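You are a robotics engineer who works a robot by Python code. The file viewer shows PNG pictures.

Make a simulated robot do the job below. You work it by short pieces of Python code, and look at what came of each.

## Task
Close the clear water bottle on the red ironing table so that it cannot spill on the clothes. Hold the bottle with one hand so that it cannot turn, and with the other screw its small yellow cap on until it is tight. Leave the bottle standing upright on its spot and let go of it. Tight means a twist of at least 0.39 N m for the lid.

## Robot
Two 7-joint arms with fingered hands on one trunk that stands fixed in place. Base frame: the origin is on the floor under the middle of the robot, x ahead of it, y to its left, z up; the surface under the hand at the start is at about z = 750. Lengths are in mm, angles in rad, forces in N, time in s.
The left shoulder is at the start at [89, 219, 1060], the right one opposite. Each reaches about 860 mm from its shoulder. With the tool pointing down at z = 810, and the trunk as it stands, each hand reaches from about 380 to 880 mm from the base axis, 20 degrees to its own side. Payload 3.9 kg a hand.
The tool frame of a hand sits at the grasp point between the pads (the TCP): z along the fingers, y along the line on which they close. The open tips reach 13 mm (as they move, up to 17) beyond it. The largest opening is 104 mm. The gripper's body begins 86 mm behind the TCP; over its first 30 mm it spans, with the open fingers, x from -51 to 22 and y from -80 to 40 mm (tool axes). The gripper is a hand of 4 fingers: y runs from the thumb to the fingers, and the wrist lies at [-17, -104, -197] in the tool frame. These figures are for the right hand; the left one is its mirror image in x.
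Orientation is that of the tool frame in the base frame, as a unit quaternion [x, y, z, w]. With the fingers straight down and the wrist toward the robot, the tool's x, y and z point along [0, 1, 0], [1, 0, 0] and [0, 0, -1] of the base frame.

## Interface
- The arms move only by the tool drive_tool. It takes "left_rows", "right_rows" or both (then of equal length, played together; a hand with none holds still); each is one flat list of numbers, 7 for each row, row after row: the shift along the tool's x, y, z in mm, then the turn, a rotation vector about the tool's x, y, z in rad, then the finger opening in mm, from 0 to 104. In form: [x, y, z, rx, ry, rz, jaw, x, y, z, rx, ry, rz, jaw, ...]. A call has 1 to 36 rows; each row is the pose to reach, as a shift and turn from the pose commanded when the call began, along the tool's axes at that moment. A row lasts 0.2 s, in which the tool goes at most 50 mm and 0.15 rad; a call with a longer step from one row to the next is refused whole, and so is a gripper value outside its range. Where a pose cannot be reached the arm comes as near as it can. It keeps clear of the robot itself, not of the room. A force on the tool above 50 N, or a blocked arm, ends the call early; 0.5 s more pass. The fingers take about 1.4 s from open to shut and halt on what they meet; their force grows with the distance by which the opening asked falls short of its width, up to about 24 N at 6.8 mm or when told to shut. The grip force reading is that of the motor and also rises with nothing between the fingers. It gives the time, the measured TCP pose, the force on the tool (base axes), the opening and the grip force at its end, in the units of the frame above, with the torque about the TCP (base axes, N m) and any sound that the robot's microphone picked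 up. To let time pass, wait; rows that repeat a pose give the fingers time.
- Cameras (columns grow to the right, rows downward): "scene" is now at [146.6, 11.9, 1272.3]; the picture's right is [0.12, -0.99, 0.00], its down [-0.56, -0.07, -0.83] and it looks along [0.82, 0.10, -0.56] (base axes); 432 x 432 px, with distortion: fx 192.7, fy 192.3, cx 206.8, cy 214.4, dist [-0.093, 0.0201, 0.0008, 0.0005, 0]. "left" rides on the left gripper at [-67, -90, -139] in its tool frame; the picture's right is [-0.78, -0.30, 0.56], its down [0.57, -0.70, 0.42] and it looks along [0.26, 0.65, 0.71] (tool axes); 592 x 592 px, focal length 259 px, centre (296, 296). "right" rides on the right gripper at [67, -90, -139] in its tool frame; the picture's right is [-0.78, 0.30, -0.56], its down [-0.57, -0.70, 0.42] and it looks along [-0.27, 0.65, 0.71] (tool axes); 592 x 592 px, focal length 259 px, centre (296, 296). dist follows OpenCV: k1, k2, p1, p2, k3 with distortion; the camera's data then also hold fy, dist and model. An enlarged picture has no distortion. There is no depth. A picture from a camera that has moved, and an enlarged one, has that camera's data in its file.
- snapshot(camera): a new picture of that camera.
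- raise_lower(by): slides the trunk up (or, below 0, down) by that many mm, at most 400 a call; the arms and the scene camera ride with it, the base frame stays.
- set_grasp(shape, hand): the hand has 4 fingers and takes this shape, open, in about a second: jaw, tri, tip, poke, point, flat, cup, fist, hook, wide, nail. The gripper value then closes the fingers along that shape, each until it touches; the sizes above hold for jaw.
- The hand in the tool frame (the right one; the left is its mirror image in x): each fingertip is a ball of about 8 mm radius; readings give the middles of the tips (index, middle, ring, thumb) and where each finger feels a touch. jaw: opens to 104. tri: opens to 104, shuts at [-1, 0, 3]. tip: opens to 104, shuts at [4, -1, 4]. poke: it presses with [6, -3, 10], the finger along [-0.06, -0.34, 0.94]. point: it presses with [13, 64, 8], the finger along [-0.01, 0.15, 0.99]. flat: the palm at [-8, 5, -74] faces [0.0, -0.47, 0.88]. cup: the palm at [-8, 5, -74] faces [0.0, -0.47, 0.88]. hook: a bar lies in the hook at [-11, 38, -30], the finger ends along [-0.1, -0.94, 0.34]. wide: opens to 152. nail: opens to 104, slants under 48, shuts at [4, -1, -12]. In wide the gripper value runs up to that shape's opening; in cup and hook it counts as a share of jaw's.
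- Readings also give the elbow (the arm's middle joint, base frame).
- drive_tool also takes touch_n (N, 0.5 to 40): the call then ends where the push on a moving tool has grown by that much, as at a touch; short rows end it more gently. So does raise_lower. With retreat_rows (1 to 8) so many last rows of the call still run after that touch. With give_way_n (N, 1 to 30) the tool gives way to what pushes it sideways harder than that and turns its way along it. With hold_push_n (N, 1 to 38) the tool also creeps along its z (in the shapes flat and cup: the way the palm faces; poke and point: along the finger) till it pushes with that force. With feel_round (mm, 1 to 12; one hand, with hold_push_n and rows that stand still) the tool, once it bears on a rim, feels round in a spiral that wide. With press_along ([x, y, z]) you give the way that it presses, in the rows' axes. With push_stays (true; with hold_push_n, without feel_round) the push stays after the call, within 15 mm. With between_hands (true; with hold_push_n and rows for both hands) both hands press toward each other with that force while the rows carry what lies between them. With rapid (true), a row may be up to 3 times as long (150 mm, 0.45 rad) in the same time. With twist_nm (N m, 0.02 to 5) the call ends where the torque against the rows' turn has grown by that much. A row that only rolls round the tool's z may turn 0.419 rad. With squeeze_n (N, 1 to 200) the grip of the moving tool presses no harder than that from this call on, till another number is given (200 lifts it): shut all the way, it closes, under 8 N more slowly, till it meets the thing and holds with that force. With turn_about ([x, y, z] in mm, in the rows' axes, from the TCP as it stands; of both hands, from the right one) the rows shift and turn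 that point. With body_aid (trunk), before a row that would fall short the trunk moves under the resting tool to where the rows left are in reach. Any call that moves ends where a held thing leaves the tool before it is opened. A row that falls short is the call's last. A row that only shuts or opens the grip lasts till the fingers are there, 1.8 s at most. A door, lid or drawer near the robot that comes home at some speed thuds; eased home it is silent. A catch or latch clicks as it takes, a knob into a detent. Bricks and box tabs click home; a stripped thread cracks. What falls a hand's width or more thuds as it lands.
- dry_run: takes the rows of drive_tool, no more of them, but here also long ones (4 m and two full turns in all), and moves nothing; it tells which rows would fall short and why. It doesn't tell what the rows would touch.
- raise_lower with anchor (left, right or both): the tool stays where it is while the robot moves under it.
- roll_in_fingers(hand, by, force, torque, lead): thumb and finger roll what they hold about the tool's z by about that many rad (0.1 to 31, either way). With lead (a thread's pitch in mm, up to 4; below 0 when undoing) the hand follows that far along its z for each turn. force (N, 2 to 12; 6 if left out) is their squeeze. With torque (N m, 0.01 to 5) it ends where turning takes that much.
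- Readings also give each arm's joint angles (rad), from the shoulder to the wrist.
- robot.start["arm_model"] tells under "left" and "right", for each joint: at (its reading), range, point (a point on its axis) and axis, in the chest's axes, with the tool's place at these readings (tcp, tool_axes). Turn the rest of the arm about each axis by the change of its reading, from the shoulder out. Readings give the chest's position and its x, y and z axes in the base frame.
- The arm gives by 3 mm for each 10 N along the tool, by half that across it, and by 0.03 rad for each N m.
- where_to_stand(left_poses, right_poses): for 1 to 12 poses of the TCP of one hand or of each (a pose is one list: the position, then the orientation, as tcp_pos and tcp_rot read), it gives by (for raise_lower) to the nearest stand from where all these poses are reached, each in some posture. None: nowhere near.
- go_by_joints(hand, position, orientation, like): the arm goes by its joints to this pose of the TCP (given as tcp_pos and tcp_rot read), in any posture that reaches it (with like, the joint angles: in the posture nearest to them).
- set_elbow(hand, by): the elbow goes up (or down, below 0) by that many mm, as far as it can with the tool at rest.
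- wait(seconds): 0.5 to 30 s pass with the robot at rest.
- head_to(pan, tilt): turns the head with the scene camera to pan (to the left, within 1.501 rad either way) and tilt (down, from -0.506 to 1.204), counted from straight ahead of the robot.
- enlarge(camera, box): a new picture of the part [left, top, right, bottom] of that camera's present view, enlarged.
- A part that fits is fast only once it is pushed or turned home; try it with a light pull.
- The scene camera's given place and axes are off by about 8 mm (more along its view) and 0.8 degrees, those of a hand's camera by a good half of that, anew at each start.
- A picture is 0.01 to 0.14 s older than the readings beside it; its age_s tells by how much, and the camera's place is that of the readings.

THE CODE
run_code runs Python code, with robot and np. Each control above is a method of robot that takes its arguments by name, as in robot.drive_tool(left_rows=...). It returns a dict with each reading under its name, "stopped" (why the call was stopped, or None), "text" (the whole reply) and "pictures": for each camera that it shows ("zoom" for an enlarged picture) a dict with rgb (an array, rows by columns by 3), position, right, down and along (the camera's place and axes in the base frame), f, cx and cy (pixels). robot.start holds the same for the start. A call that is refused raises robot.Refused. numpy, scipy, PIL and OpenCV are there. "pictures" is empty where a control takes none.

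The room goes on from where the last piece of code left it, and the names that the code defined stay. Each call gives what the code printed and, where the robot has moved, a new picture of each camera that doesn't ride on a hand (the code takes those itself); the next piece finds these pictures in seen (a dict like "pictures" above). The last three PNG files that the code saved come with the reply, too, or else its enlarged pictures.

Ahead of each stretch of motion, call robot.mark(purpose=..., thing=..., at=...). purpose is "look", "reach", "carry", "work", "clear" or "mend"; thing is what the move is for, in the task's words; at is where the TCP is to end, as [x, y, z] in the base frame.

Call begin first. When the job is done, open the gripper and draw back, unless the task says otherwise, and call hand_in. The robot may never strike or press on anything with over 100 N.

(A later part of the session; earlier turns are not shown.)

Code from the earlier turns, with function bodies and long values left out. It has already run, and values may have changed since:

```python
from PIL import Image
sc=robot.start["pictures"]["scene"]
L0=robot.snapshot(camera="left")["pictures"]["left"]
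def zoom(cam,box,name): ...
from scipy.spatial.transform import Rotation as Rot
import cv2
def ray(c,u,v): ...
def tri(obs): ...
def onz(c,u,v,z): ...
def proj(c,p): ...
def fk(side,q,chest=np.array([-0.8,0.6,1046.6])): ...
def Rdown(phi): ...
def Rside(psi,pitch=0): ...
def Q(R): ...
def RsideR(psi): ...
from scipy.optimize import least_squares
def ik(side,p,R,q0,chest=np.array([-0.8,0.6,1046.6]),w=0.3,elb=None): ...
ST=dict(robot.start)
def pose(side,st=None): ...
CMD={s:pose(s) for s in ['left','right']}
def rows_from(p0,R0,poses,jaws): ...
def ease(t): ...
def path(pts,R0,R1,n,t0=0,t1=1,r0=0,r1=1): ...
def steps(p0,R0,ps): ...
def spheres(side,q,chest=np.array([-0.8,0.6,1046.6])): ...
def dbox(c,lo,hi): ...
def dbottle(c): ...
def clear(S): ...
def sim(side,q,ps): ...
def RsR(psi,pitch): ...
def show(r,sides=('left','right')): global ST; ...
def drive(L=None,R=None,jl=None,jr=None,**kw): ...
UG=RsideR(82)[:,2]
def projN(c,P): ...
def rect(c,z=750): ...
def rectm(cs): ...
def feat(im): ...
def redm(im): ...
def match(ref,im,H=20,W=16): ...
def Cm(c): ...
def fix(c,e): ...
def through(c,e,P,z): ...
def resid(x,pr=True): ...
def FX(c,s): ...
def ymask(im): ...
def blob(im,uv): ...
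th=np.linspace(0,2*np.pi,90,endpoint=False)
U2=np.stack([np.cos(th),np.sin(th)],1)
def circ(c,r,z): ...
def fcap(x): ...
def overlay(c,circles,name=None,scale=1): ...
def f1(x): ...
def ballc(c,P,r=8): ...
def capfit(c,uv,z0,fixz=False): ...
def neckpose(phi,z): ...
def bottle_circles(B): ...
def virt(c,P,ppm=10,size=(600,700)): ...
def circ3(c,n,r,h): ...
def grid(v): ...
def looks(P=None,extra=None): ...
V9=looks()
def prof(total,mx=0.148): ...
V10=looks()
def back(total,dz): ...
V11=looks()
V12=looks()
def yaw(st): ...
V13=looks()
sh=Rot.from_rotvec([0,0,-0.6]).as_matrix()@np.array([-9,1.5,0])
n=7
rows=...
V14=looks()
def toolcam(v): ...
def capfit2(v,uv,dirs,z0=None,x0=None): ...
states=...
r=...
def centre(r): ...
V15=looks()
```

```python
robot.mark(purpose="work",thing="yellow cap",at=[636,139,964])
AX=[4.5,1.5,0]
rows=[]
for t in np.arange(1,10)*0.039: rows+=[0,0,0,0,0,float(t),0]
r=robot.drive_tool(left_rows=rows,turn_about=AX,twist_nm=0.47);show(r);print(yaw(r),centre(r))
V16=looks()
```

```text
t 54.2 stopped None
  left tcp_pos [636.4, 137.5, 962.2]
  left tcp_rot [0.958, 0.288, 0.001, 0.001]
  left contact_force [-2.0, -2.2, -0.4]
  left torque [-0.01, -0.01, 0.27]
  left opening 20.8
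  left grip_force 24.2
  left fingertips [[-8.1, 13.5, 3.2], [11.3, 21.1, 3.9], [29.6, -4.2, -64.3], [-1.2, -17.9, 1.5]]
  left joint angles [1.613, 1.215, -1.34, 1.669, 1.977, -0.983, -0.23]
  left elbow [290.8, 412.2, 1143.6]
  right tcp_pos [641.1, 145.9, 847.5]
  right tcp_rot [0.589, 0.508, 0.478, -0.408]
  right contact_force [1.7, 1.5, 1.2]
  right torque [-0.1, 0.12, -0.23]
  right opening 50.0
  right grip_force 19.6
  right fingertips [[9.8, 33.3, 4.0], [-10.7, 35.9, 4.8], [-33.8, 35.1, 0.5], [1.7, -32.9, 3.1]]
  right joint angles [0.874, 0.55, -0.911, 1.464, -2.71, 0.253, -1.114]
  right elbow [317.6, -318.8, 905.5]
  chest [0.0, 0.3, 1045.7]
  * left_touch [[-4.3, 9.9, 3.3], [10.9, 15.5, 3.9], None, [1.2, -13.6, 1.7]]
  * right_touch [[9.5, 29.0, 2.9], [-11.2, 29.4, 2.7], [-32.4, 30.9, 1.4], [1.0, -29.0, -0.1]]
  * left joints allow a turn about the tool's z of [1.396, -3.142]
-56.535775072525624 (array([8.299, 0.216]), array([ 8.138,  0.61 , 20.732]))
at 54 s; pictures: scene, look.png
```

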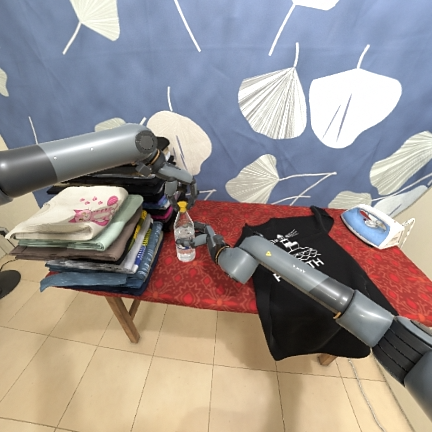

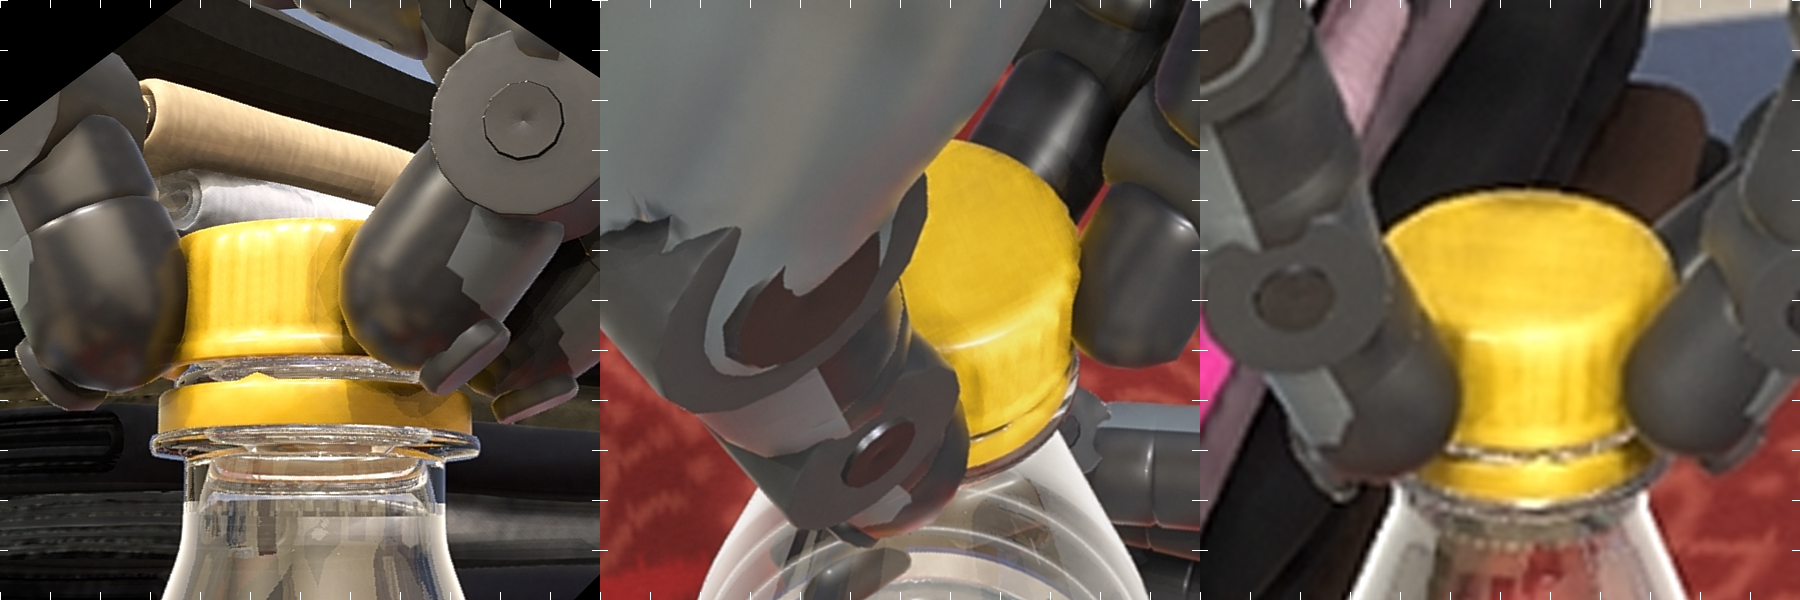

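```python
crops=[]
for V,cx,cy in [(V11,290,360),(V12,302,352),(V13,273,370),(V14,326,362),(V15,316,373),(V16,315,363)]:
    im=V[0]['rgb'][cy-150:cy+60,cx-170:cx+170].astype(np.float32)
    g=im[...,1];hp=(g/cv2.GaussianBlur(g,(0,0),12)-1)*900+128
    crops.append(np.hstack([im,np.repeat(np.clip(hp,0,255)[...,None],3,2)]).astype(np.uint8))
out=np.hstack([np.vstack(crops[:3]),np.vstack(crops[3:])])
Image.fromarray(cv2.resize(out,None,fx=1.4,fy=1.4,interpolation=cv2.INTER_CUBIC)).save('cmp.png')
for nm,V,cx,cy in [('V9',V9,290,345),('V10',V10,290,360),('V11',V11,290,360),('V12',V12,302,352),('V13',V13,273,370),('V14',V14,326,362),('V15',V15,316,373),('V16',V16,315,363)]:
    im=V[0]['rgb'].astype(float);s=(im[...,0]-im[...,2])/(im[...,0]+1)
    pr=s[cy-40:cy+85,cx-15:cx+15].mean(1)
    cr=[cy-40+i+(pr[i]-0.5)/(pr[i]-pr[i+1]) for i in range(len(pr)-1) if (pr[i]-0.5)*(pr[i+1]-0.5)<0]
    print(nm,np.round(cr,1))
```

```text
V9 [308.1 309.9 328.8 332.  332.  383.3 386.3 388.4]
V10 [323.2 330.7 346.9 388.4 428.5]
V11 [327.9 328.1 347.7 384.  387.2 388.5 429.4]
V12 [319.5 326.3 343.2 372.7 413.6]
V13 [337.5 345.1 362.1 393.6 435.2]
V14 [330.  336.2 353.3 378.  379.1 382.3 423.4]
V15 [339.3 347.7 363.5 393.6 433.2]
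V16 [332.1 338.7 355.5 384.7 423.7]
at 54 s; pictures: cmp.png
```

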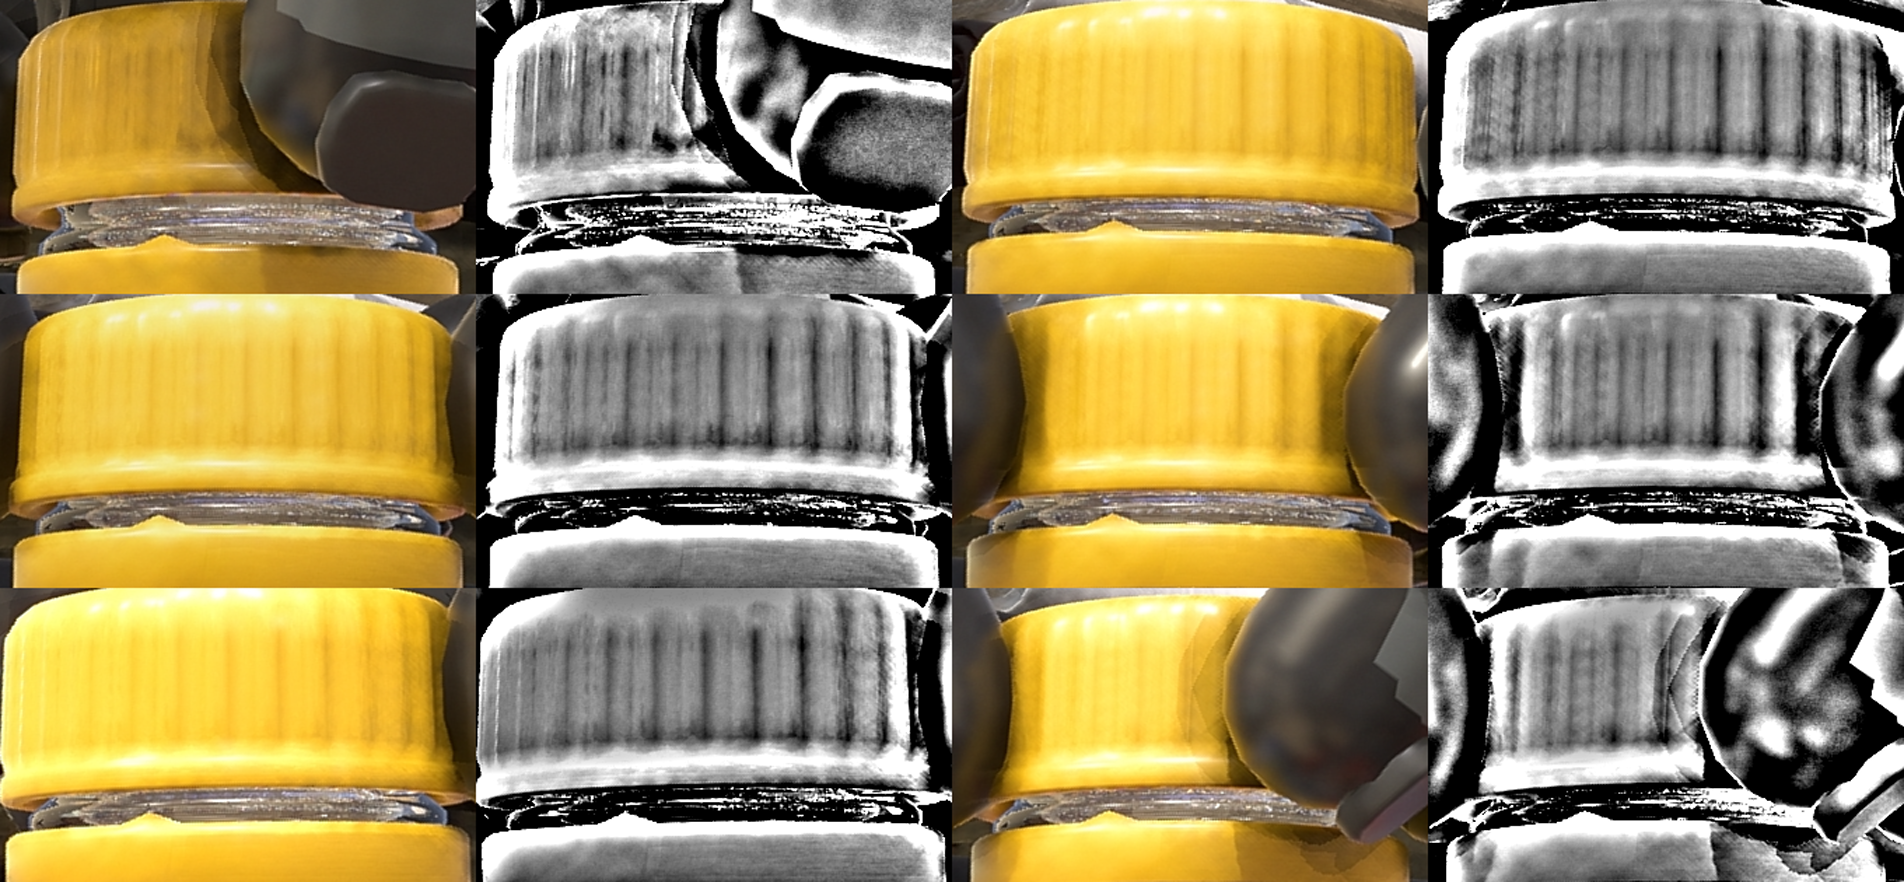

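```python
def top(v,c,z,ppm=14):
    n=int(34*ppm);xs=(np.arange(n)-n/2)/ppm
    X,Y=np.meshgrid(xs,xs);P=np.stack([c[0]-Y,c[1]-X,np.full_like(X,z)],-1)
    uv=(projN(v,P)-.5).astype(np.float32);im=cv2.remap(v['rgb'],uv[...,0],uv[...,1],cv2.INTER_CUBIC).astype(np.float32)
    g=im[...,1]+im[...,0];g=cv2.GaussianBlur(g,(0,0),2.0);hp=(g/cv2.GaussianBlur(g,(0,0),14)-1)
    return im,hp
def cc(p,q,c): return (np.array(p)+Rot.from_quat(q).as_matrix()@np.r_[c,0])[:2]
TT=[(V10,[641.8,143.1],967.3),(V12,[640.6,140.5],966.2),(V13,[635.7,136.9],966.1),(V14,[641.9,138.7],966.1),(V15,cc([635.3,137.8,964.1],[0.893,0.449,0,0],[5,0.5]),966.1),(V16,cc([636.4,137.5,962.2],[0.958,0.288,0,0],[8.3,-0.5]),965)]
ims=[top(V[1],c,z) for V,c,z in TT]
hp=[np.clip(h*6000+128,0,255).astype(np.uint8) for _,h in ims]
Image.fromarray(np.vstack([np.hstack(hp[:3]),np.hstack(hp[3:])])).save('tops.png')
```

```text
at 54 s; pictures: tops.png
```

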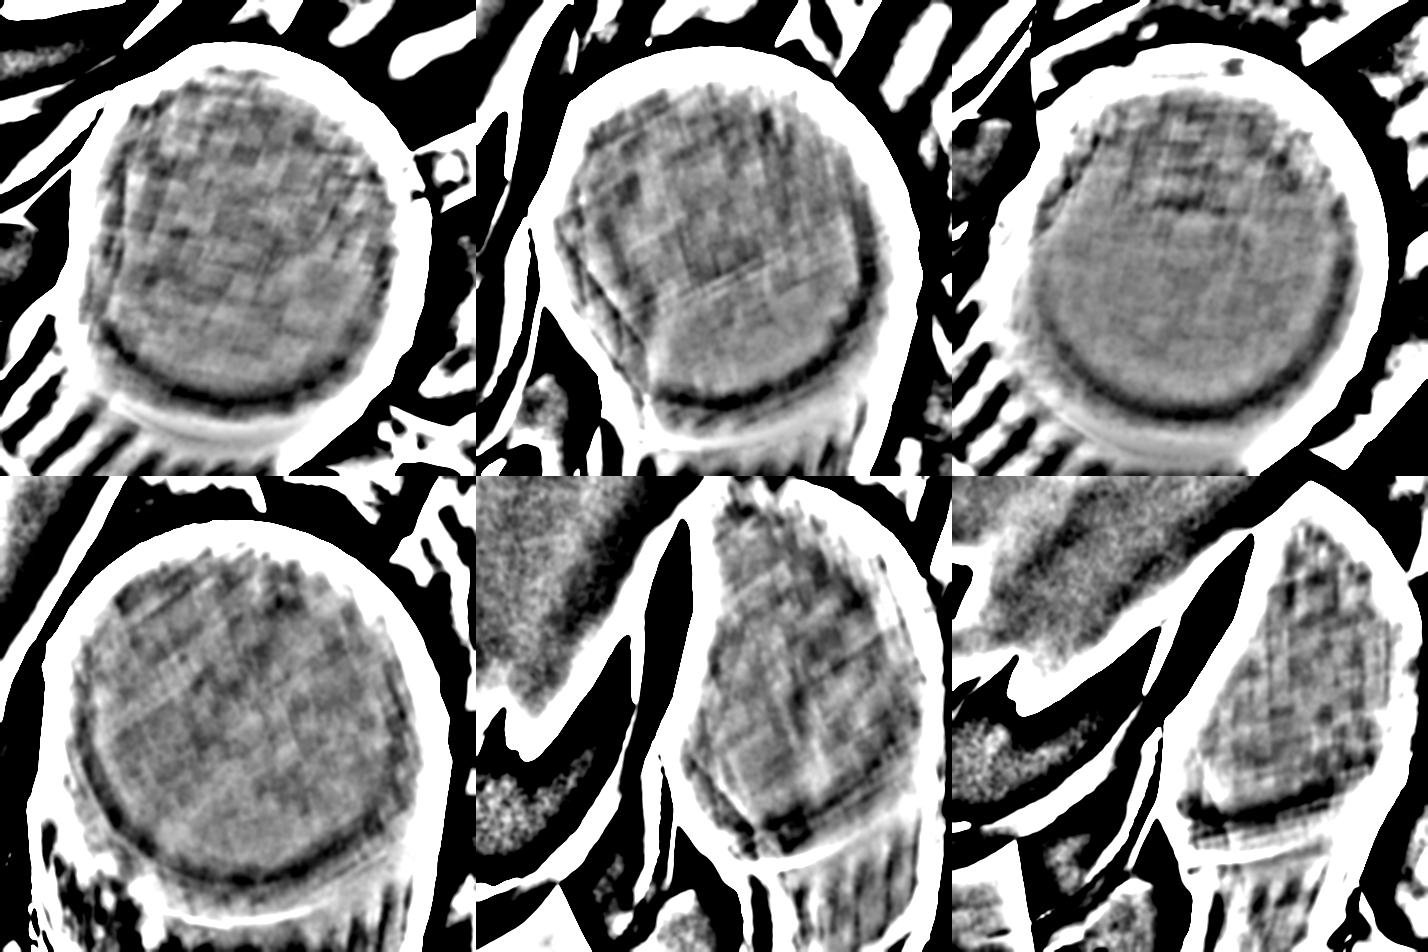

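```python
def gapm(V,cx,cy,vis=None):
    im=V[0]['rgb'].astype(float);s=(im[...,0]-im[...,2])/(im[...,0]+5)
    res=[]
    for dx in range(-30,31,10):
        pr=cv2.GaussianBlur(s[cy-40:cy+90,cx+dx-5:cx+dx+5].mean(1)[:,None],(1,0),sigmaX=0.1,sigmaY=1.0)[:,0];d=np.gradient(pr)
        def pk(a,b,sg):
            i=a+np.argmax(sg*d[a:b]);w=np.maximum(sg*d[i-3:i+4],0);return cy-40+(w*np.arange(i-3,i+4)).sum()/w.sum()
        e1=pk(18,42,-1);e3=pk(88,120,-1);i3=int(e3-cy+40);e2=pk(i3-52,i3-32,1)
        res.append((e1,e2,e3))
    e1,e2,e3=np.median(res,0)
    row=int(e3-12);pr=s[row-4:row+4].mean(0);d=np.gradient(cv2.GaussianBlur(pr[None],(0,0),1.0)[0])
    l=cx-175+np.argmax(d[cx-175:cx-145]);r_=cx+145+np.argmin(d[cx+145:cx+175])
    a=np.array(res)
    return np.round([np.median(a[:,2]-a[:,0]),np.median(a[:,1]-a[:,0]),np.median(a[:,2]-a[:,1]),r_-l,np.median(a[:,2]-a[:,0])/(r_-l)*317],2)
for nm,V,cx,cy in [('V10',V10,290,360),('V11',V11,290,360),('V12',V12,302,352),('V13',V13,273,370),('V14',V14,326,362),('V15',V15,316,373),('V16',V16,315,363)]:
    print(nm,gapm(V,cx,cy))
r=robot.snapshot(camera='right');print({k:r[k] for k in r if k!='pictures'})
```

```text
V10 [ 82.32  42.19  40.47 321.    81.3 ]
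V11 [ 82.23  36.88  45.22 321.    81.2 ]
V12 [ 70.23  30.03  40.46 326.    68.29]
V13 [ 72.87  31.17  41.67 338.    68.34]
V14 [ 69.86  28.97  40.64 324.    68.36]
V15 [ 69.57  29.92  40.14 318.    69.35]
V16 [ 68.09  29.06  39.15 316.    68.31]
{'stopped': None, 'text': 'taken', 'taken': ''}
at 54 s; pictures: none, as the robot has not moved
```

```python
robot.mark(purpose="mend",thing="yellow cap",at=[638.5,139,964])
r=robot.drive_tool(left_rows=[0,0,0,0,0,0,41, 1.5,0,-0.4,0,0,0,41, 3,0.2,-0.8,0,0,0,41, 3,0.2,-0.8,0,0,0,41]);show(r)
V17=looks();print(gapm(V17,326,362))
x,e=capfit2(V17[1],(350,290),[(0,8),(225,360)],966.1);p,R=pose('left');print(x,e,R.T@(x-p))
```

```text
t 56.5 stopped None
  left tcp_pos [638.9, 139.0, 964.3]
  left tcp_rot [0.959, 0.284, 0.0, 0.001]
  left contact_force [0.6, -0.6, -0.4]
  left torque [0.03, 0.01, 0.0]
  left opening 41.6
  left grip_force 0.0
  left fingertips [[-8.9, 27.5, 5.1], [11.0, 29.1, 3.1], [29.9, -6.0, -54.6], [-0.6, -29.2, 3.6]]
  left joint angles [1.611, 1.208, -1.333, 1.649, 1.986, -0.995, -0.25]
  left elbow [292.5, 410.8, 1141.2]
  right tcp_pos [641.9, 144.9, 846.5]
  right tcp_rot [0.586, 0.51, 0.478, -0.409]
  right contact_force [-1.3, -0.9, -0.3]
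  right torque [-0.07, 0.04, -0.08]
  right opening 49.5
  right grip_force 19.9
  right fingertips [[9.8, 33.3, 4.0], [-10.7, 35.9, 4.8], [-33.8, 35.1, 0.5], [-0.1, -33.4, 3.6]]
  right joint angles [0.88, 0.557, -0.92, 1.464, -2.704, 0.243, -1.112]
  right elbow [317.5, -318.6, 904.4]
  chest [-0.3, 0.2, 1045.7]
  * right_touch [[10.8, 29.2, 3.5], [-11.5, 29.8, 3.0], [-31.8, 30.3, 1.1], [0.0, -28.9, 1.3]]
  * left joints allow a turn about the tool's z of [1.222, -3.142]
[ 92.91  50.85  47.49 322.    91.46]
[641.305 140.522 966.1  ] 1.6188399209125182 [ 2.845  0.037 -1.802]
at 56 s; pictures: scene, look.png
```

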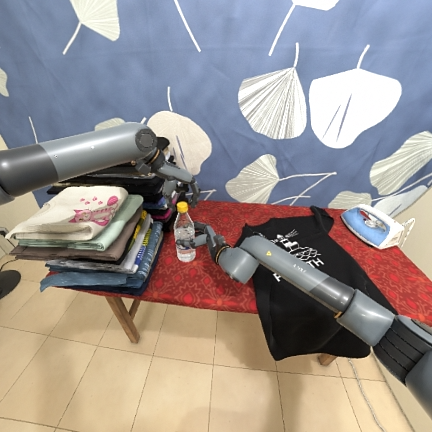

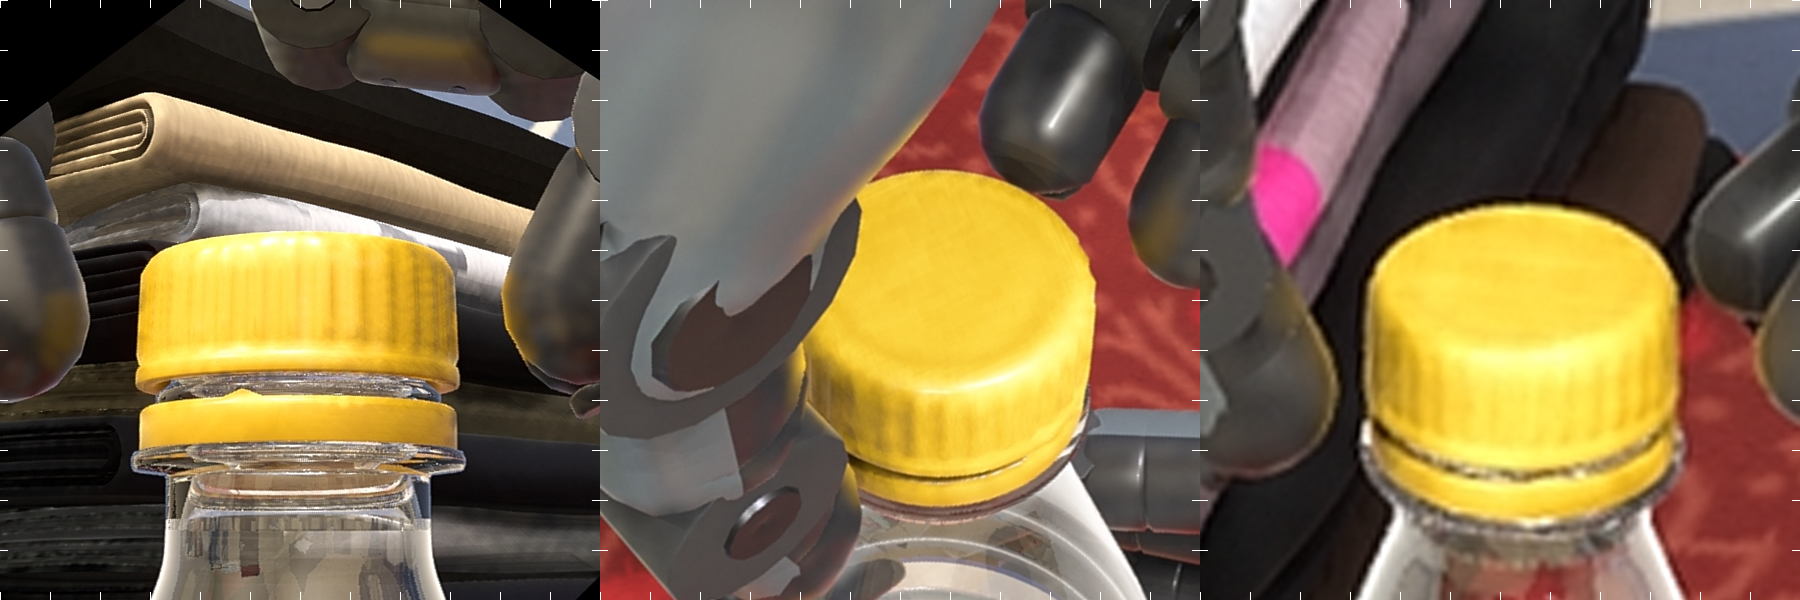

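```python
def toolview(v):
    # camera's place in the tool frame is fixed; recover the tool pose from the snapshot's own data
    return v
cT=toolcam(None)
def lateral(V,q,uv):
    v=V[1];R=Rot.from_quat(q).as_matrix();p=v['position']-R@cT
    m=cv2.cvtColor(v['rgb'],cv2.COLOR_RGB2HSV);m=((m[...,0]>=17)&(m[...,0]<=35)&(m[...,1]>120)&(m[...,2]>90)).astype(np.uint8)
    m=cv2.morphologyEx(m,cv2.MORPH_OPEN,np.ones((15,15),np.uint8));n,lab=cv2.connectedComponents(m);M=lab==lab[uv[1],uv[0]]
    out=[]
    for row in (335,350,365):
        u=np.where(M[row])[0].max()+1;o,d=ray(v,u,row+.5);o=R.T@(o-p);d=R.T@d;d2=d[:2]/np.linalg.norm(d[:2]);nrm=np.array([-d2[1],d2[0]])
        out.append(np.r_[nrm,nrm@o[:2]-15.4])
    rows_=np.where(M[:, uv[0]-20:uv[0]+20].any(1))[0].min()
    return np.mean(out,0)
for k,V,q,uv,c in [('V10',V10,[0.996,0.089,0,0],(310,270),(-1.9,2.6)),('V12',V12,[0.915,0.404,-0.001,0.002],(350,290),(-3.2,3.5)),('V13',V13,[0.986,0.169,0.002,0.005],(410,290),(-10.5,4)),('V14',V14,[0.893,0.45,0,-0.002],(360,290),(2.4,5.8)),('V15',V15,[0.893,0.449,0,-0.001],(400,290),(4.9,1.5)),('V16',V16,[0.958,0.288,0.001,0.001],(400,290),(8.2,0.5)),('V17',V17,ST['left_tcp_rot'],(350,290),(2,-1.3))]:
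    a=lateral(V,q,uv);print(k,a,'expected',round(a[:2]@np.array(c),2))
print(gapm(V17,298,382))
```

```text
V10 [-0.886  0.463  2.491] expected 2.89
V12 [-0.894  0.448  4.332] expected 4.43
V13 [-0.915  0.403  9.971] expected 11.22
V14 [-0.883  0.469  1.717] expected 0.6
V15 [-0.857  0.515 -4.244] expected -3.43
V16 [-0.844  0.537 -7.166] expected -6.65
V17 [-0.862  0.507 -3.226] expected -2.38
[ 69.21  29.81  39.92 318.    69.  ]
at 56 s; pictures: none, as the robot has not moved
```

```python
r=robot.drive_tool(left_rows=[1.1,-3.0,0,0,0,0,41, 1.1,-3.0,0,0,0,0,37, 1.1,-3.0,0,0,0,0,0, 1.1,-3.0,0,0,0,0,0, 1.1,-3.0,0,0,0,0,0],squeeze_n=200);show(r);print(yaw(r),centre(r))
V18=looks();print(lateral(V18,r['left_tcp_rot'],(370,290)))
```

```text
t 59.8 stopped None
  left tcp_pos [637.2, 140.0, 963.2]
  left tcp_rot [0.959, 0.284, 0.0, 0.001]
  left contact_force [-0.6, -0.2, 0.6]
  left torque [-0.04, 0.01, -0.02]
  left opening 22.6
  left grip_force 23.9
  left fingertips [[-8.2, 17.8, 4.0], [10.7, 22.2, 4.1], [30.4, -5.6, -64.2], [0.3, -18.3, 2.0]]
  left joint angles [1.606, 1.215, -1.332, 1.655, 1.988, -0.993, -0.253]
  left elbow [288.6, 415.9, 1141.4]
  right tcp_pos [642.2, 145.4, 846.4]
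  right tcp_rot [0.586, 0.511, 0.478, -0.41]
  right contact_force [0.6, 0.5, 0.2]
  right torque [-0.07, 0.03, 0.01]
  right opening 49.5
  right grip_force 19.9
  right fingertips [[9.8, 33.3, 4.0], [-10.7, 35.9, 4.8], [-32.7, 37.3, 0.3], [-0.1, -33.4, 3.6]]
  right joint angles [0.881, 0.557, -0.922, 1.463, -2.702, 0.241, -1.112]
  right elbow [316.5, -318.8, 907.9]
  chest [0.0, 0.3, 1045.7]
  * left_mean force [-0.09, -0.84, 0.01]
  * left_touch [[-5.2, 15.6, 3.6], [10.4, 17.2, 4.0], None, [0.6, -13.5, 2.6]]
  * right_mean force [-0.07, 0.44, -0.03]
  * right_touch [[9.7, 29.2, 2.9], [-10.9, 30.6, 3.0], [-32.2, 30.8, 1.1], [0.4, -28.3, 1.0]]
  * left joints allow a turn about the tool's z of [1.396, -3.142]
-57.007520368152846 (array([3.764, 2.444]), array([ 5.449,  1.963, 20.907]))
[-0.866  0.501 -2.371]
at 60 s; pictures: scene, look.png
```

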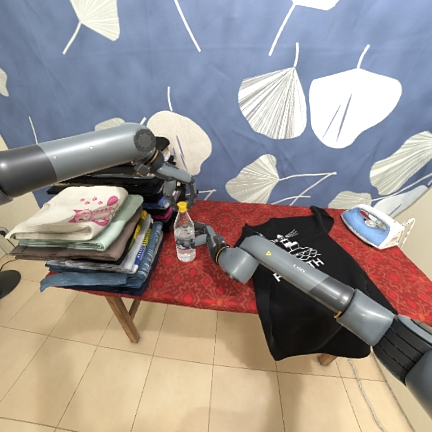

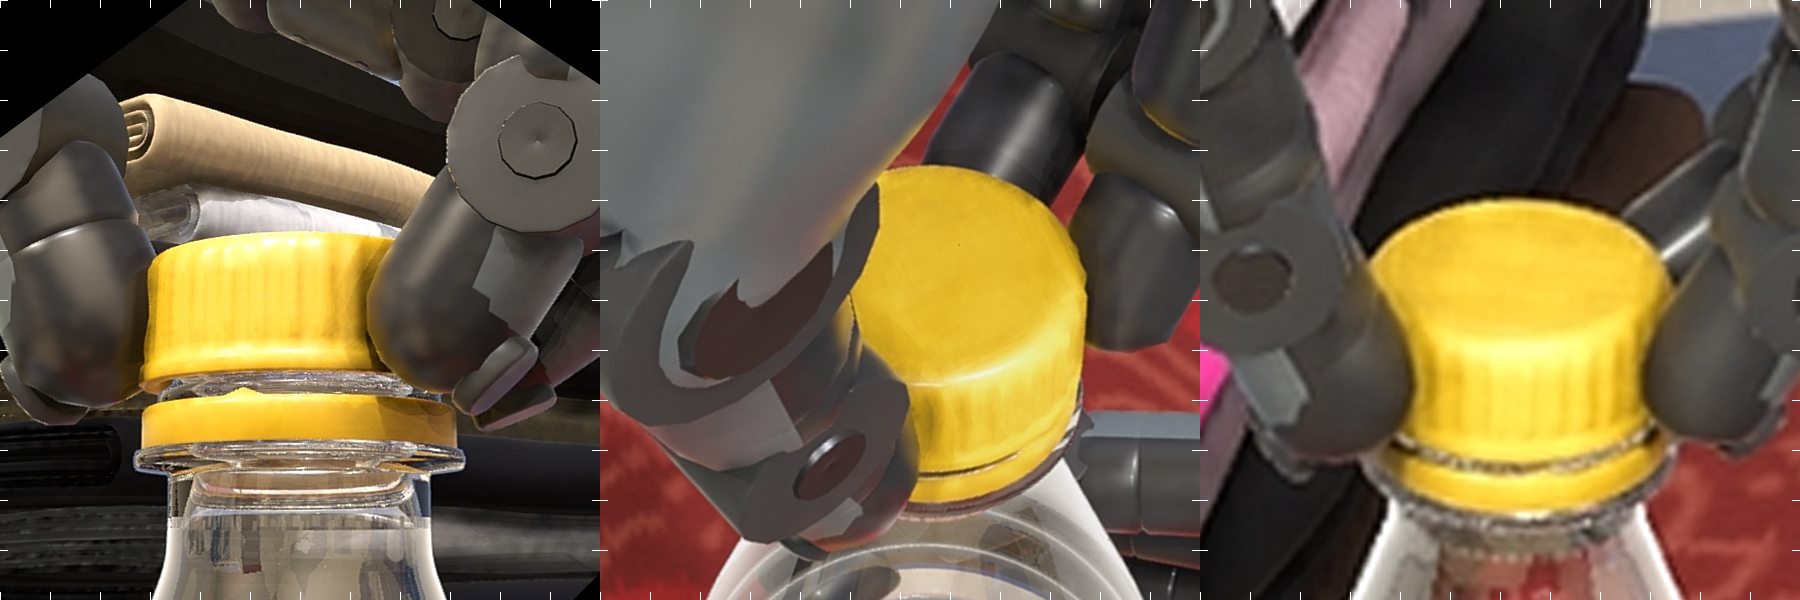

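```python
robot.mark(purpose="work",thing="yellow cap",at=[639,141,963.5])
def tq(r):
    c=centre(r)[0];R=pose('left',r)[1];d=R@np.r_[c,0]/1000;F=np.array(r['left_contact_force'])
    return r['left_torque'][2]-(d[0]*F[1]-d[1]*F[0])
last=0;tot=0
for st in [0.10,0.05,0.05,0.05,0.05,0.05]:
    n=2 if st>0.06 else 1
    rows=[]
    for i in range(n): rows+=[0,0,0,0,0,st*(i+1)/n,0]
    r=robot.drive_tool(left_rows=rows,turn_about=[3.5,9,0],twist_nm=max(0.1,0.56-last));tot+=st;ST=r
    t=tq(r);R=pose('left',r)[1]
    print(round(tot,2),r['time'],r['stopped'],'yaw',round(yaw(r),1),'tz',r['left_torque'],round(t,3),'right',r['right_torque'][2],'F tool',R.T@np.array(r['left_contact_force']),'c',centre(r)[0],r['left_grip_force'],r['left_fingertips'])
    if t>=0.45 or r['stopped'] or t<last-0.01: break
    last=t
V19=looks();print(lateral(V19,r['left_tcp_rot'],(370,290)))
```

```text
0.1 60.9 None yaw -62.6 tz [-0.03, -0.03, 0.09] 0.093 right -0.07 F tool [-0.496  0.523  1.204] c [3.27 1.79] 24.2 [[-8.2, 18.6, 4.5], [10.8, 20.5, 3.6], [30.4, -5.6, -64.2], [-1.2, -18.0, 2.1]]
0.15 61.6 None yaw -65.0 tz [-0.05, -0.03, 0.14] 0.141 right -0.14 F tool [0.607 0.823 2.703] c [2.859 2.23 ] 24.2 [[-8.2, 18.6, 4.5], [10.8, 20.5, 3.6], [30.4, -5.6, -64.2], [-1.9, -17.8, 1.5]]
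0.2 62.3 None yaw -68.1 tz [-0.02, -0.05, 0.18] 0.183 right -0.24 F tool [-0.283  0.971 -0.792] c [2.299 1.937] 23.9 [[-8.2, 18.6, 4.5], [10.8, 20.5, 3.6], [30.4, -5.6, -64.2], [-2.7, -17.9, 2.1]]
0.25 63.0 None yaw -70.5 tz [-0.02, -0.03, 0.3] 0.306 right -0.29 F tool [-0.276  1.38   1.706] c [3.725 1.715] 24.0 [[-8.2, 18.6, 4.5], [10.8, 20.5, 3.6], [30.4, -5.6, -64.2], [-2.7, -17.9, 2.1]]
0.3 63.7 None yaw -73.4 tz [-0.07, -0.03, 0.39] 0.396 right -0.41 F tool [-0.876  1.183  2.708] c [4.114 1.496] 23.4 [[-8.2, 18.6, 4.5], [10.6, 20.0, 3.8], [30.4, -5.6, -64.2], [-2.7, -17.9, 2.1]]
0.35 64.4 None yaw -76.2 tz [-0.04, -0.02, 0.4] 0.406 right -0.46 F tool [-0.765  1.446  1.713] c [3.268 1.987] 24.4 [[-8.2, 18.6, 4.5], [10.3, 21.2, 4.8], [30.4, -5.6, -64.2], [-2.7, -17.9, 2.1]]
[-0.865  0.501 -2.391]
at 64 s; pictures: scene, look.png
```

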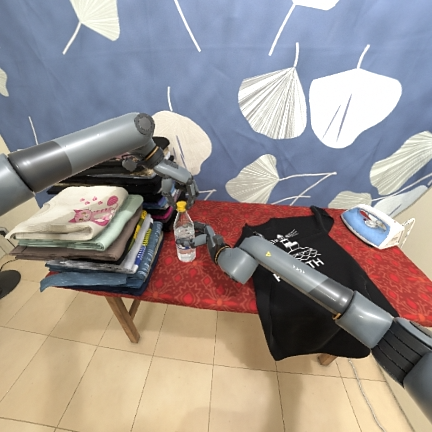

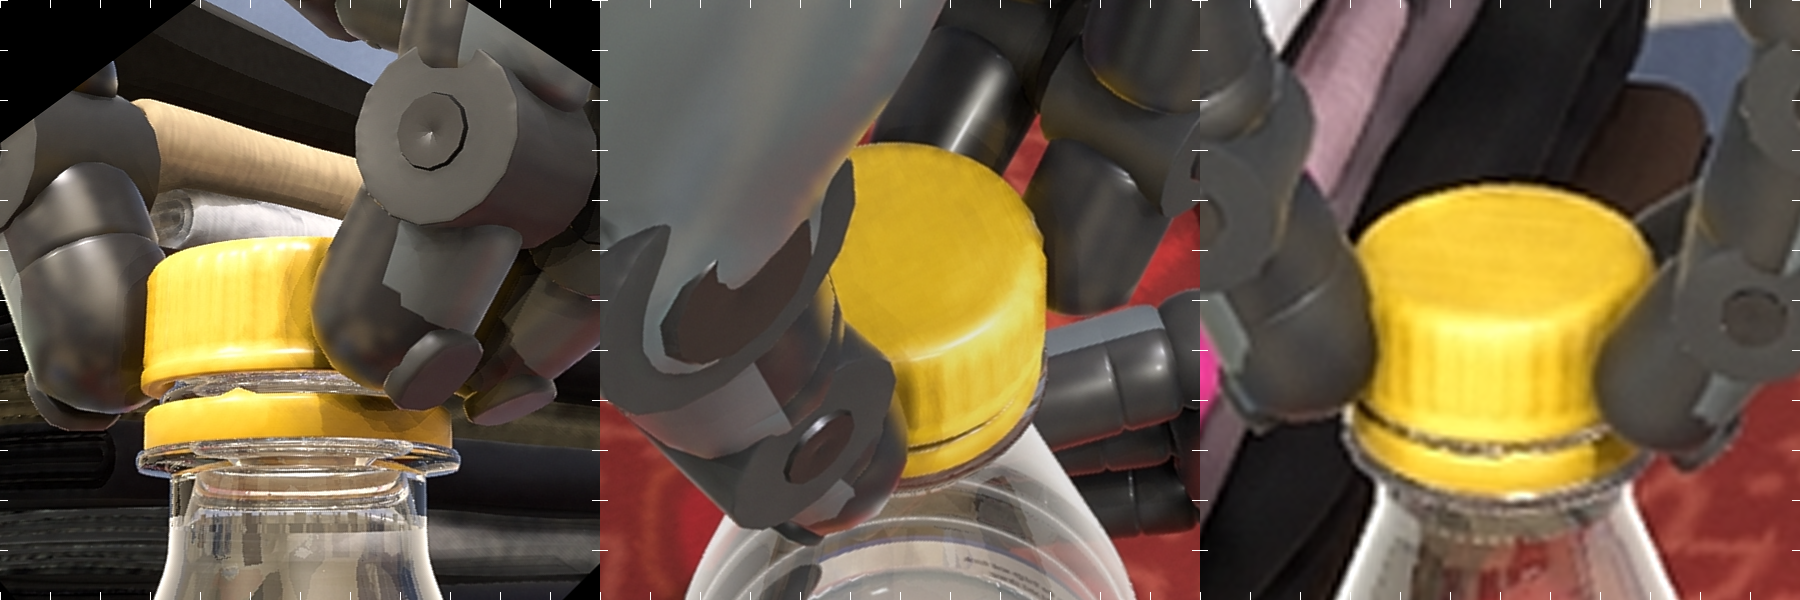

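```python
last=0.43
for st in [0.05,0.05,0.05]:
    r=robot.drive_tool(left_rows=[0,0,0,0,0,st,0],turn_about=[3.5,9,0],twist_nm=0.15);tot+=st;ST=r
    t=(tq(r)-r['right_torque'][2])/2;R=pose('left',r)[1]
    print(round(tot,2),r['time'],r['stopped'],'yaw',round(yaw(r),1),'tz',r['left_torque'],round(t,3),'right',r['right_torque'][2],'F tool',R.T@np.array(r['left_contact_force']),'c',centre(r)[0],r['left_grip_force'],r['left_fingertips'],[k for k in r if 'sound' in k or 'heard' in k])
    if t>=0.49 or r['stopped'] or t<last-0.03: break
    last=t
print(r['text'])
V20=looks();print(lateral(V20,r['left_tcp_rot'],(370,290)))
```

```text
0.4 65.1 None yaw -79.0 tz [-0.04, -0.03, 0.47] 0.492 right -0.51 F tool [-0.268  0.86   0.806] c [3.326 2.287] 23.5 [[-8.2, 18.6, 4.5], [10.3, 21.2, 4.8], [30.4, -5.6, -64.2], [-2.7, -17.9, 2.1]] []
time: 65.1
left_tcp_pos: [640.2, 142.5, 964.6]
left_tcp_rot: [0.995, 0.096, -0.001, 0.003]
left_contact_force: [-0.1, -0.9, -0.8]
left_torque: [-0.04, -0.03, 0.47]
left_opening: 22.3
left_grip_force: 23.5
left_shape: tri
left_fingertips: [[-8.2, 18.6, 4.5], [10.3, 21.2, 4.8], [30.4, -5.6, -64.2], [-2.7, -17.9, 2.1]]
left_touch: [[-6.1, 14.9, 4.1], [9.4, 16.6, 2.7], -, [-0.3, -12.8, 2.4]]
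left_joint angles: [1.541, 1.077, -1.194, 1.391, 2.168, -1.251, -0.75]
left_elbow: [316.0, 389.7, 1123.4]
right_tcp_pos: [641.5, 145.3, 848.1]
right_tcp_rot: [0.591, 0.506, 0.48, -0.406]
right_contact_force: [0.8, 1.4, 1.6]
right_torque: [-0.07, 0.07, -0.51]
right_opening: 49.6
right_grip_force: 20.5
right_shape: jaw
right_fingertips: [[9.8, 33.3, 4.0], [-10.3, 34.4, 4.4], [-33.2, 35.7, -0.1], [0.9, -33.0, 2.8]]
right_touch: [[10.4, 29.1, 3.6], [-10.6, 30.0, 2.5], [-31.3, 31.9, 1.5], [1.4, -29.5, -1.2]]
right_joint angles: [0.864, 0.545, -0.899, 1.47, -2.723, 0.264, -1.115]
right_elbow: [317.2, -319.9, 904.8]
left joints allow a turn about the tool's z of: [0.873, -3.491]
trunk travel left (down, up): [-498.0, 442.0]
chest position: [0.0, 0.4, 1045.7]
chest axes: [[1.0, 0.0, -0.0004], [0.0, 1.0, -0.0002], [0.0004, 0.0002, 1.0]]
head pan, tilt: [0.122, 0.599]
[-0.864  0.503 -2.635]
at 65 s; pictures: scene, look.png
```

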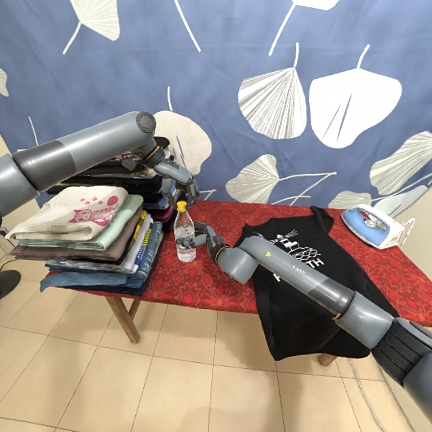

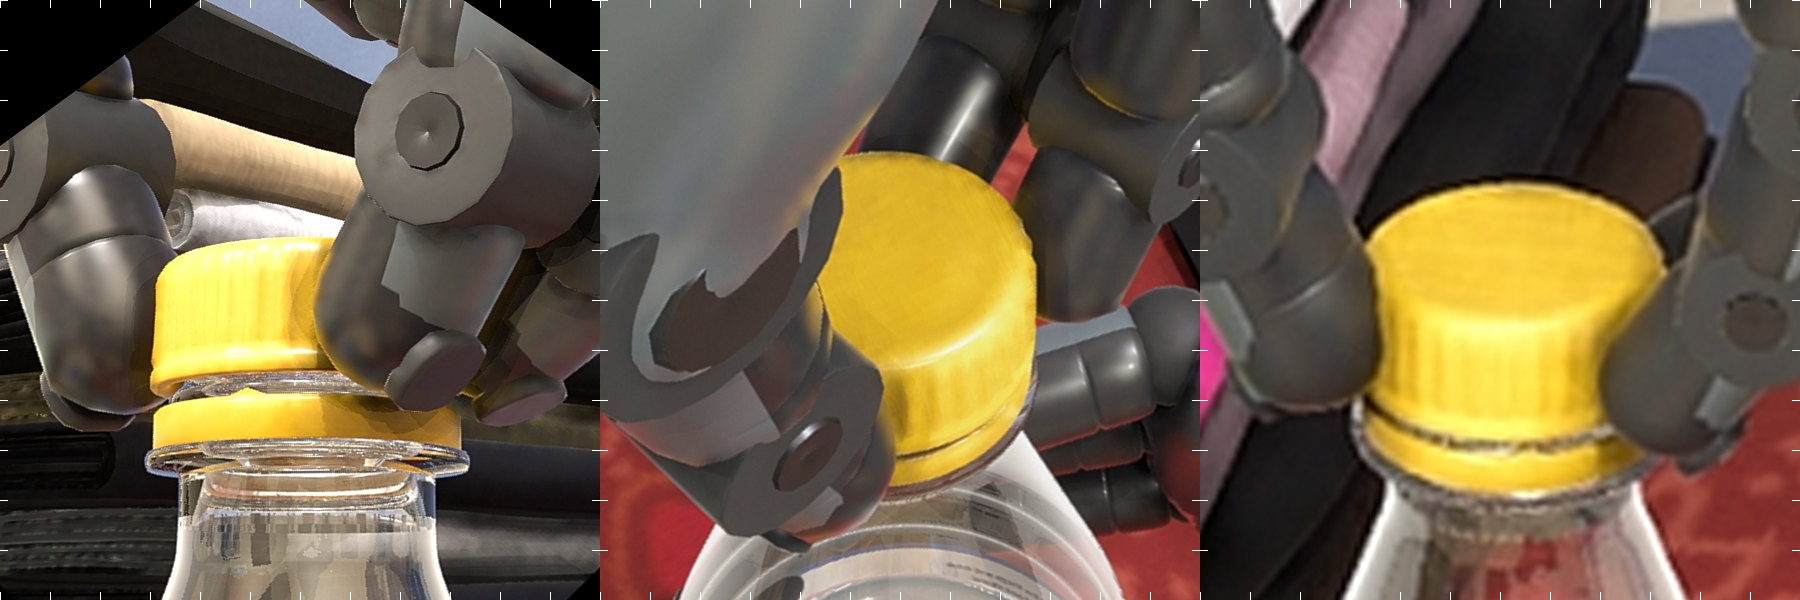

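```python
CMD['left']=pose('left');CMD['right']=pose('right')
pl,Rl=CMD['left'];pr,Rr=CMD['right']
N=16
PL=[(pl,Rl)]+path([pl,pl+[-3,0,50],[595,175,1085]],Rl,Rdown(-50),N-1,0,0.85,0.25,0.85)
PR=[(pr,Rr)]*8+path([pr,pr-60*UG,pr-170*UG+[0,0,25]],Rr,Rr,N-8)
jl=[50]+list(np.linspace(54,80,N-1))
jr=[0,0,0,58,66,78,90,100]+[104]*(N-8)
print(steps(pl,Rl,PL),steps(pr,Rr,PR))
sl_=sim('left',ST['left_joint angles'],PL)
print([ (clear(spheres('left',s[0]))['far'][0],clear(spheres('left',s[0]))['near'][0]) for s in sl_])
d=robot.dry_run(left_rows=rows_from(pl,Rl,PL,jl),right_rows=rows_from(pr,Rr,PR,jr))['text'];print(d)
assert d.startswith('every row')
robot.mark(purpose="clear",thing="yellow cap and clear water bottle",at=[595,175,1085])
r=drive(PL,PR,jl,jr);show(r)
ZS21=zoom("scene",[150,195,222,267],"zs21.png")
R21=robot.snapshot(camera="right")["pictures"]["right"];Image.fromarray(R21['rgb']).save("r21.png")
V21=looks()
```

```text
(np.float64(16.449257592608127), np.float64(0.08749720382881716)) (np.float64(33.02113914030997), np.float64(1.7562704409714386e-16))
[(53, 55), (53, 55), (54, 57), (54, 60), (55, 60), (61, 60), (71, 62), (77, 65), (85, 70), (93, 75), (90, 80), (89, 85), (87, 88), (87, 88), (87, 88), (87, 88)]
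every row is in reach
left fingertips at the last pose, as now bent (base frame): [[601.0, 156.0, 1080.0], [617.0, 167.0, 1080.0], [615.0, 199.0, 1148.0], [581.0, 188.0, 1082.0]]
right fingertips at the last pose, as now bent (base frame): [[654.0, -23.0, 881.0], [655.0, -27.0, 861.0], [655.0, -36.0, 840.0], [588.0, -16.0, 872.0]]
t 69.8 stopped None
  left tcp_pos [594.3, 175.0, 1083.7]
  left tcp_rot [0.943, 0.334, 0.003, 0.001]
  left contact_force [0.4, -0.4, 0.4]
  left torque [0.04, 0.0, 0.01]
  left opening 81.1
  left grip_force 0.0
  left fingertips [[-11.1, 48.7, 3.8], [11.2, 48.1, 3.8], [29.9, -7.5, -54.3], [0.8, -49.3, 2.6]]
  left joint angles [1.775, 1.381, -1.253, 1.714, 2.058, -1.197, -0.112]
  left elbow [246.6, 436.4, 1179.2]
  right tcp_pos [620.1, -22.5, 871.2]
  right tcp_rot [0.586, 0.51, 0.479, -0.409]
  right contact_force [0.3, 1.0, -0.5]
  right torque [-0.01, 0.02, 0.01]
  right opening 96.7
  right grip_force 0.1
  right fingertips [[12.6, 59.0, 2.7], [-11.1, 60.4, 4.3], [-34.9, 59.6, 0.4], [0.0, -60.0, 0.6]]
  right joint angles [0.902, 1.129, -1.084, 1.716, -2.349, -0.026, -1.143]
  right elbow [262.5, -443.4, 994.0]
  chest [-0.1, 0.3, 1046.0]
  * left joints allow a turn about the tool's z of [1.222, -2.967]
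  * right joints allow a turn about the tool's z of [0.349, -2.793]
zs21.png {'position': array([ 146.6,   11.8, 1271.3]), 'right': array([ 0.122, -0.993, -0.   ]), 'down': array([-0.56 , -0.069, -0.826]), 'along': array([ 0.82 ,  0.101, -0.564]), 'f': 1138.5, 'cx': 341.0, 'cy': 116.2, 'age_s': 0.038} (432, 432, 3)
at 73 s; pictures: scene, zs21.png, r21.png, look.png
```

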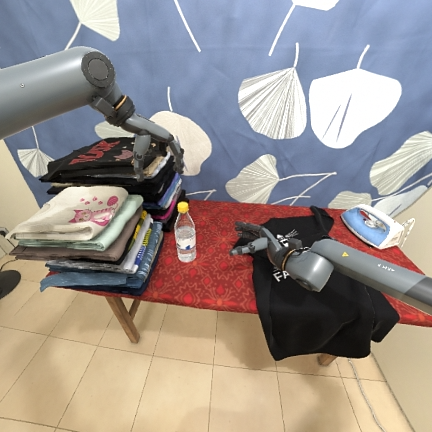

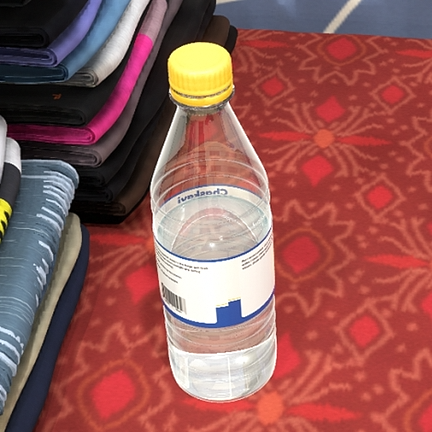

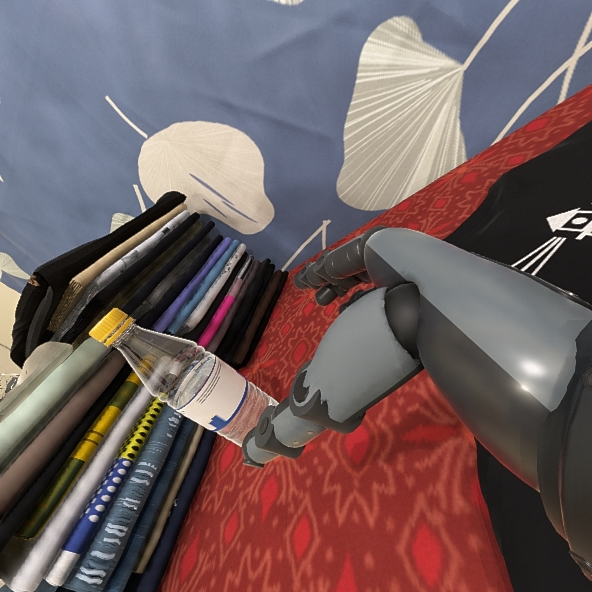

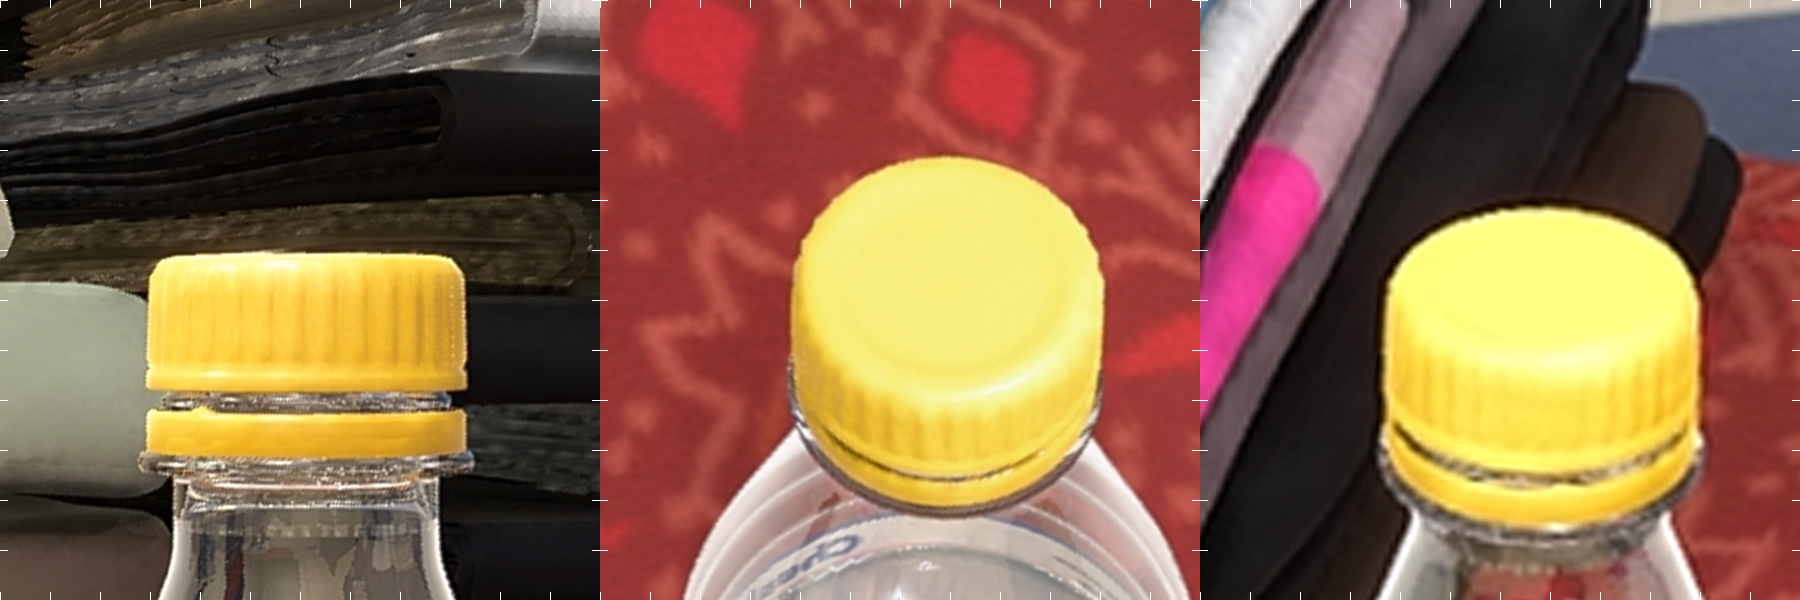

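```python
Za=robot.enlarge(camera="scene",box=[150,195,222,267])['pictures']['zoom']
ca=blob(Za['rgb'],(200,60));cb=blob(ZS21['rgb'],(200,60));print(ca.mean(0),cb.mean(0))
print(tri([(V21[0],307,256),(V21[1],348,270),(V21[2],342,275)]))
r=robot.snapshot(camera="scene")
Image.fromarray(np.hstack([cv2.resize(sc['rgb'],None,fx=2,fy=2),cv2.resize(r['pictures']['scene']['rgb'],None,fx=2,fy=2)])).save('fin.png')
```

```text
[200.25   72.689] [199.965  72.883]
(array([641.054, 139.774, 966.399]), [0.2, 0.2, 0.0])
at 76 s; pictures: fin.png
```

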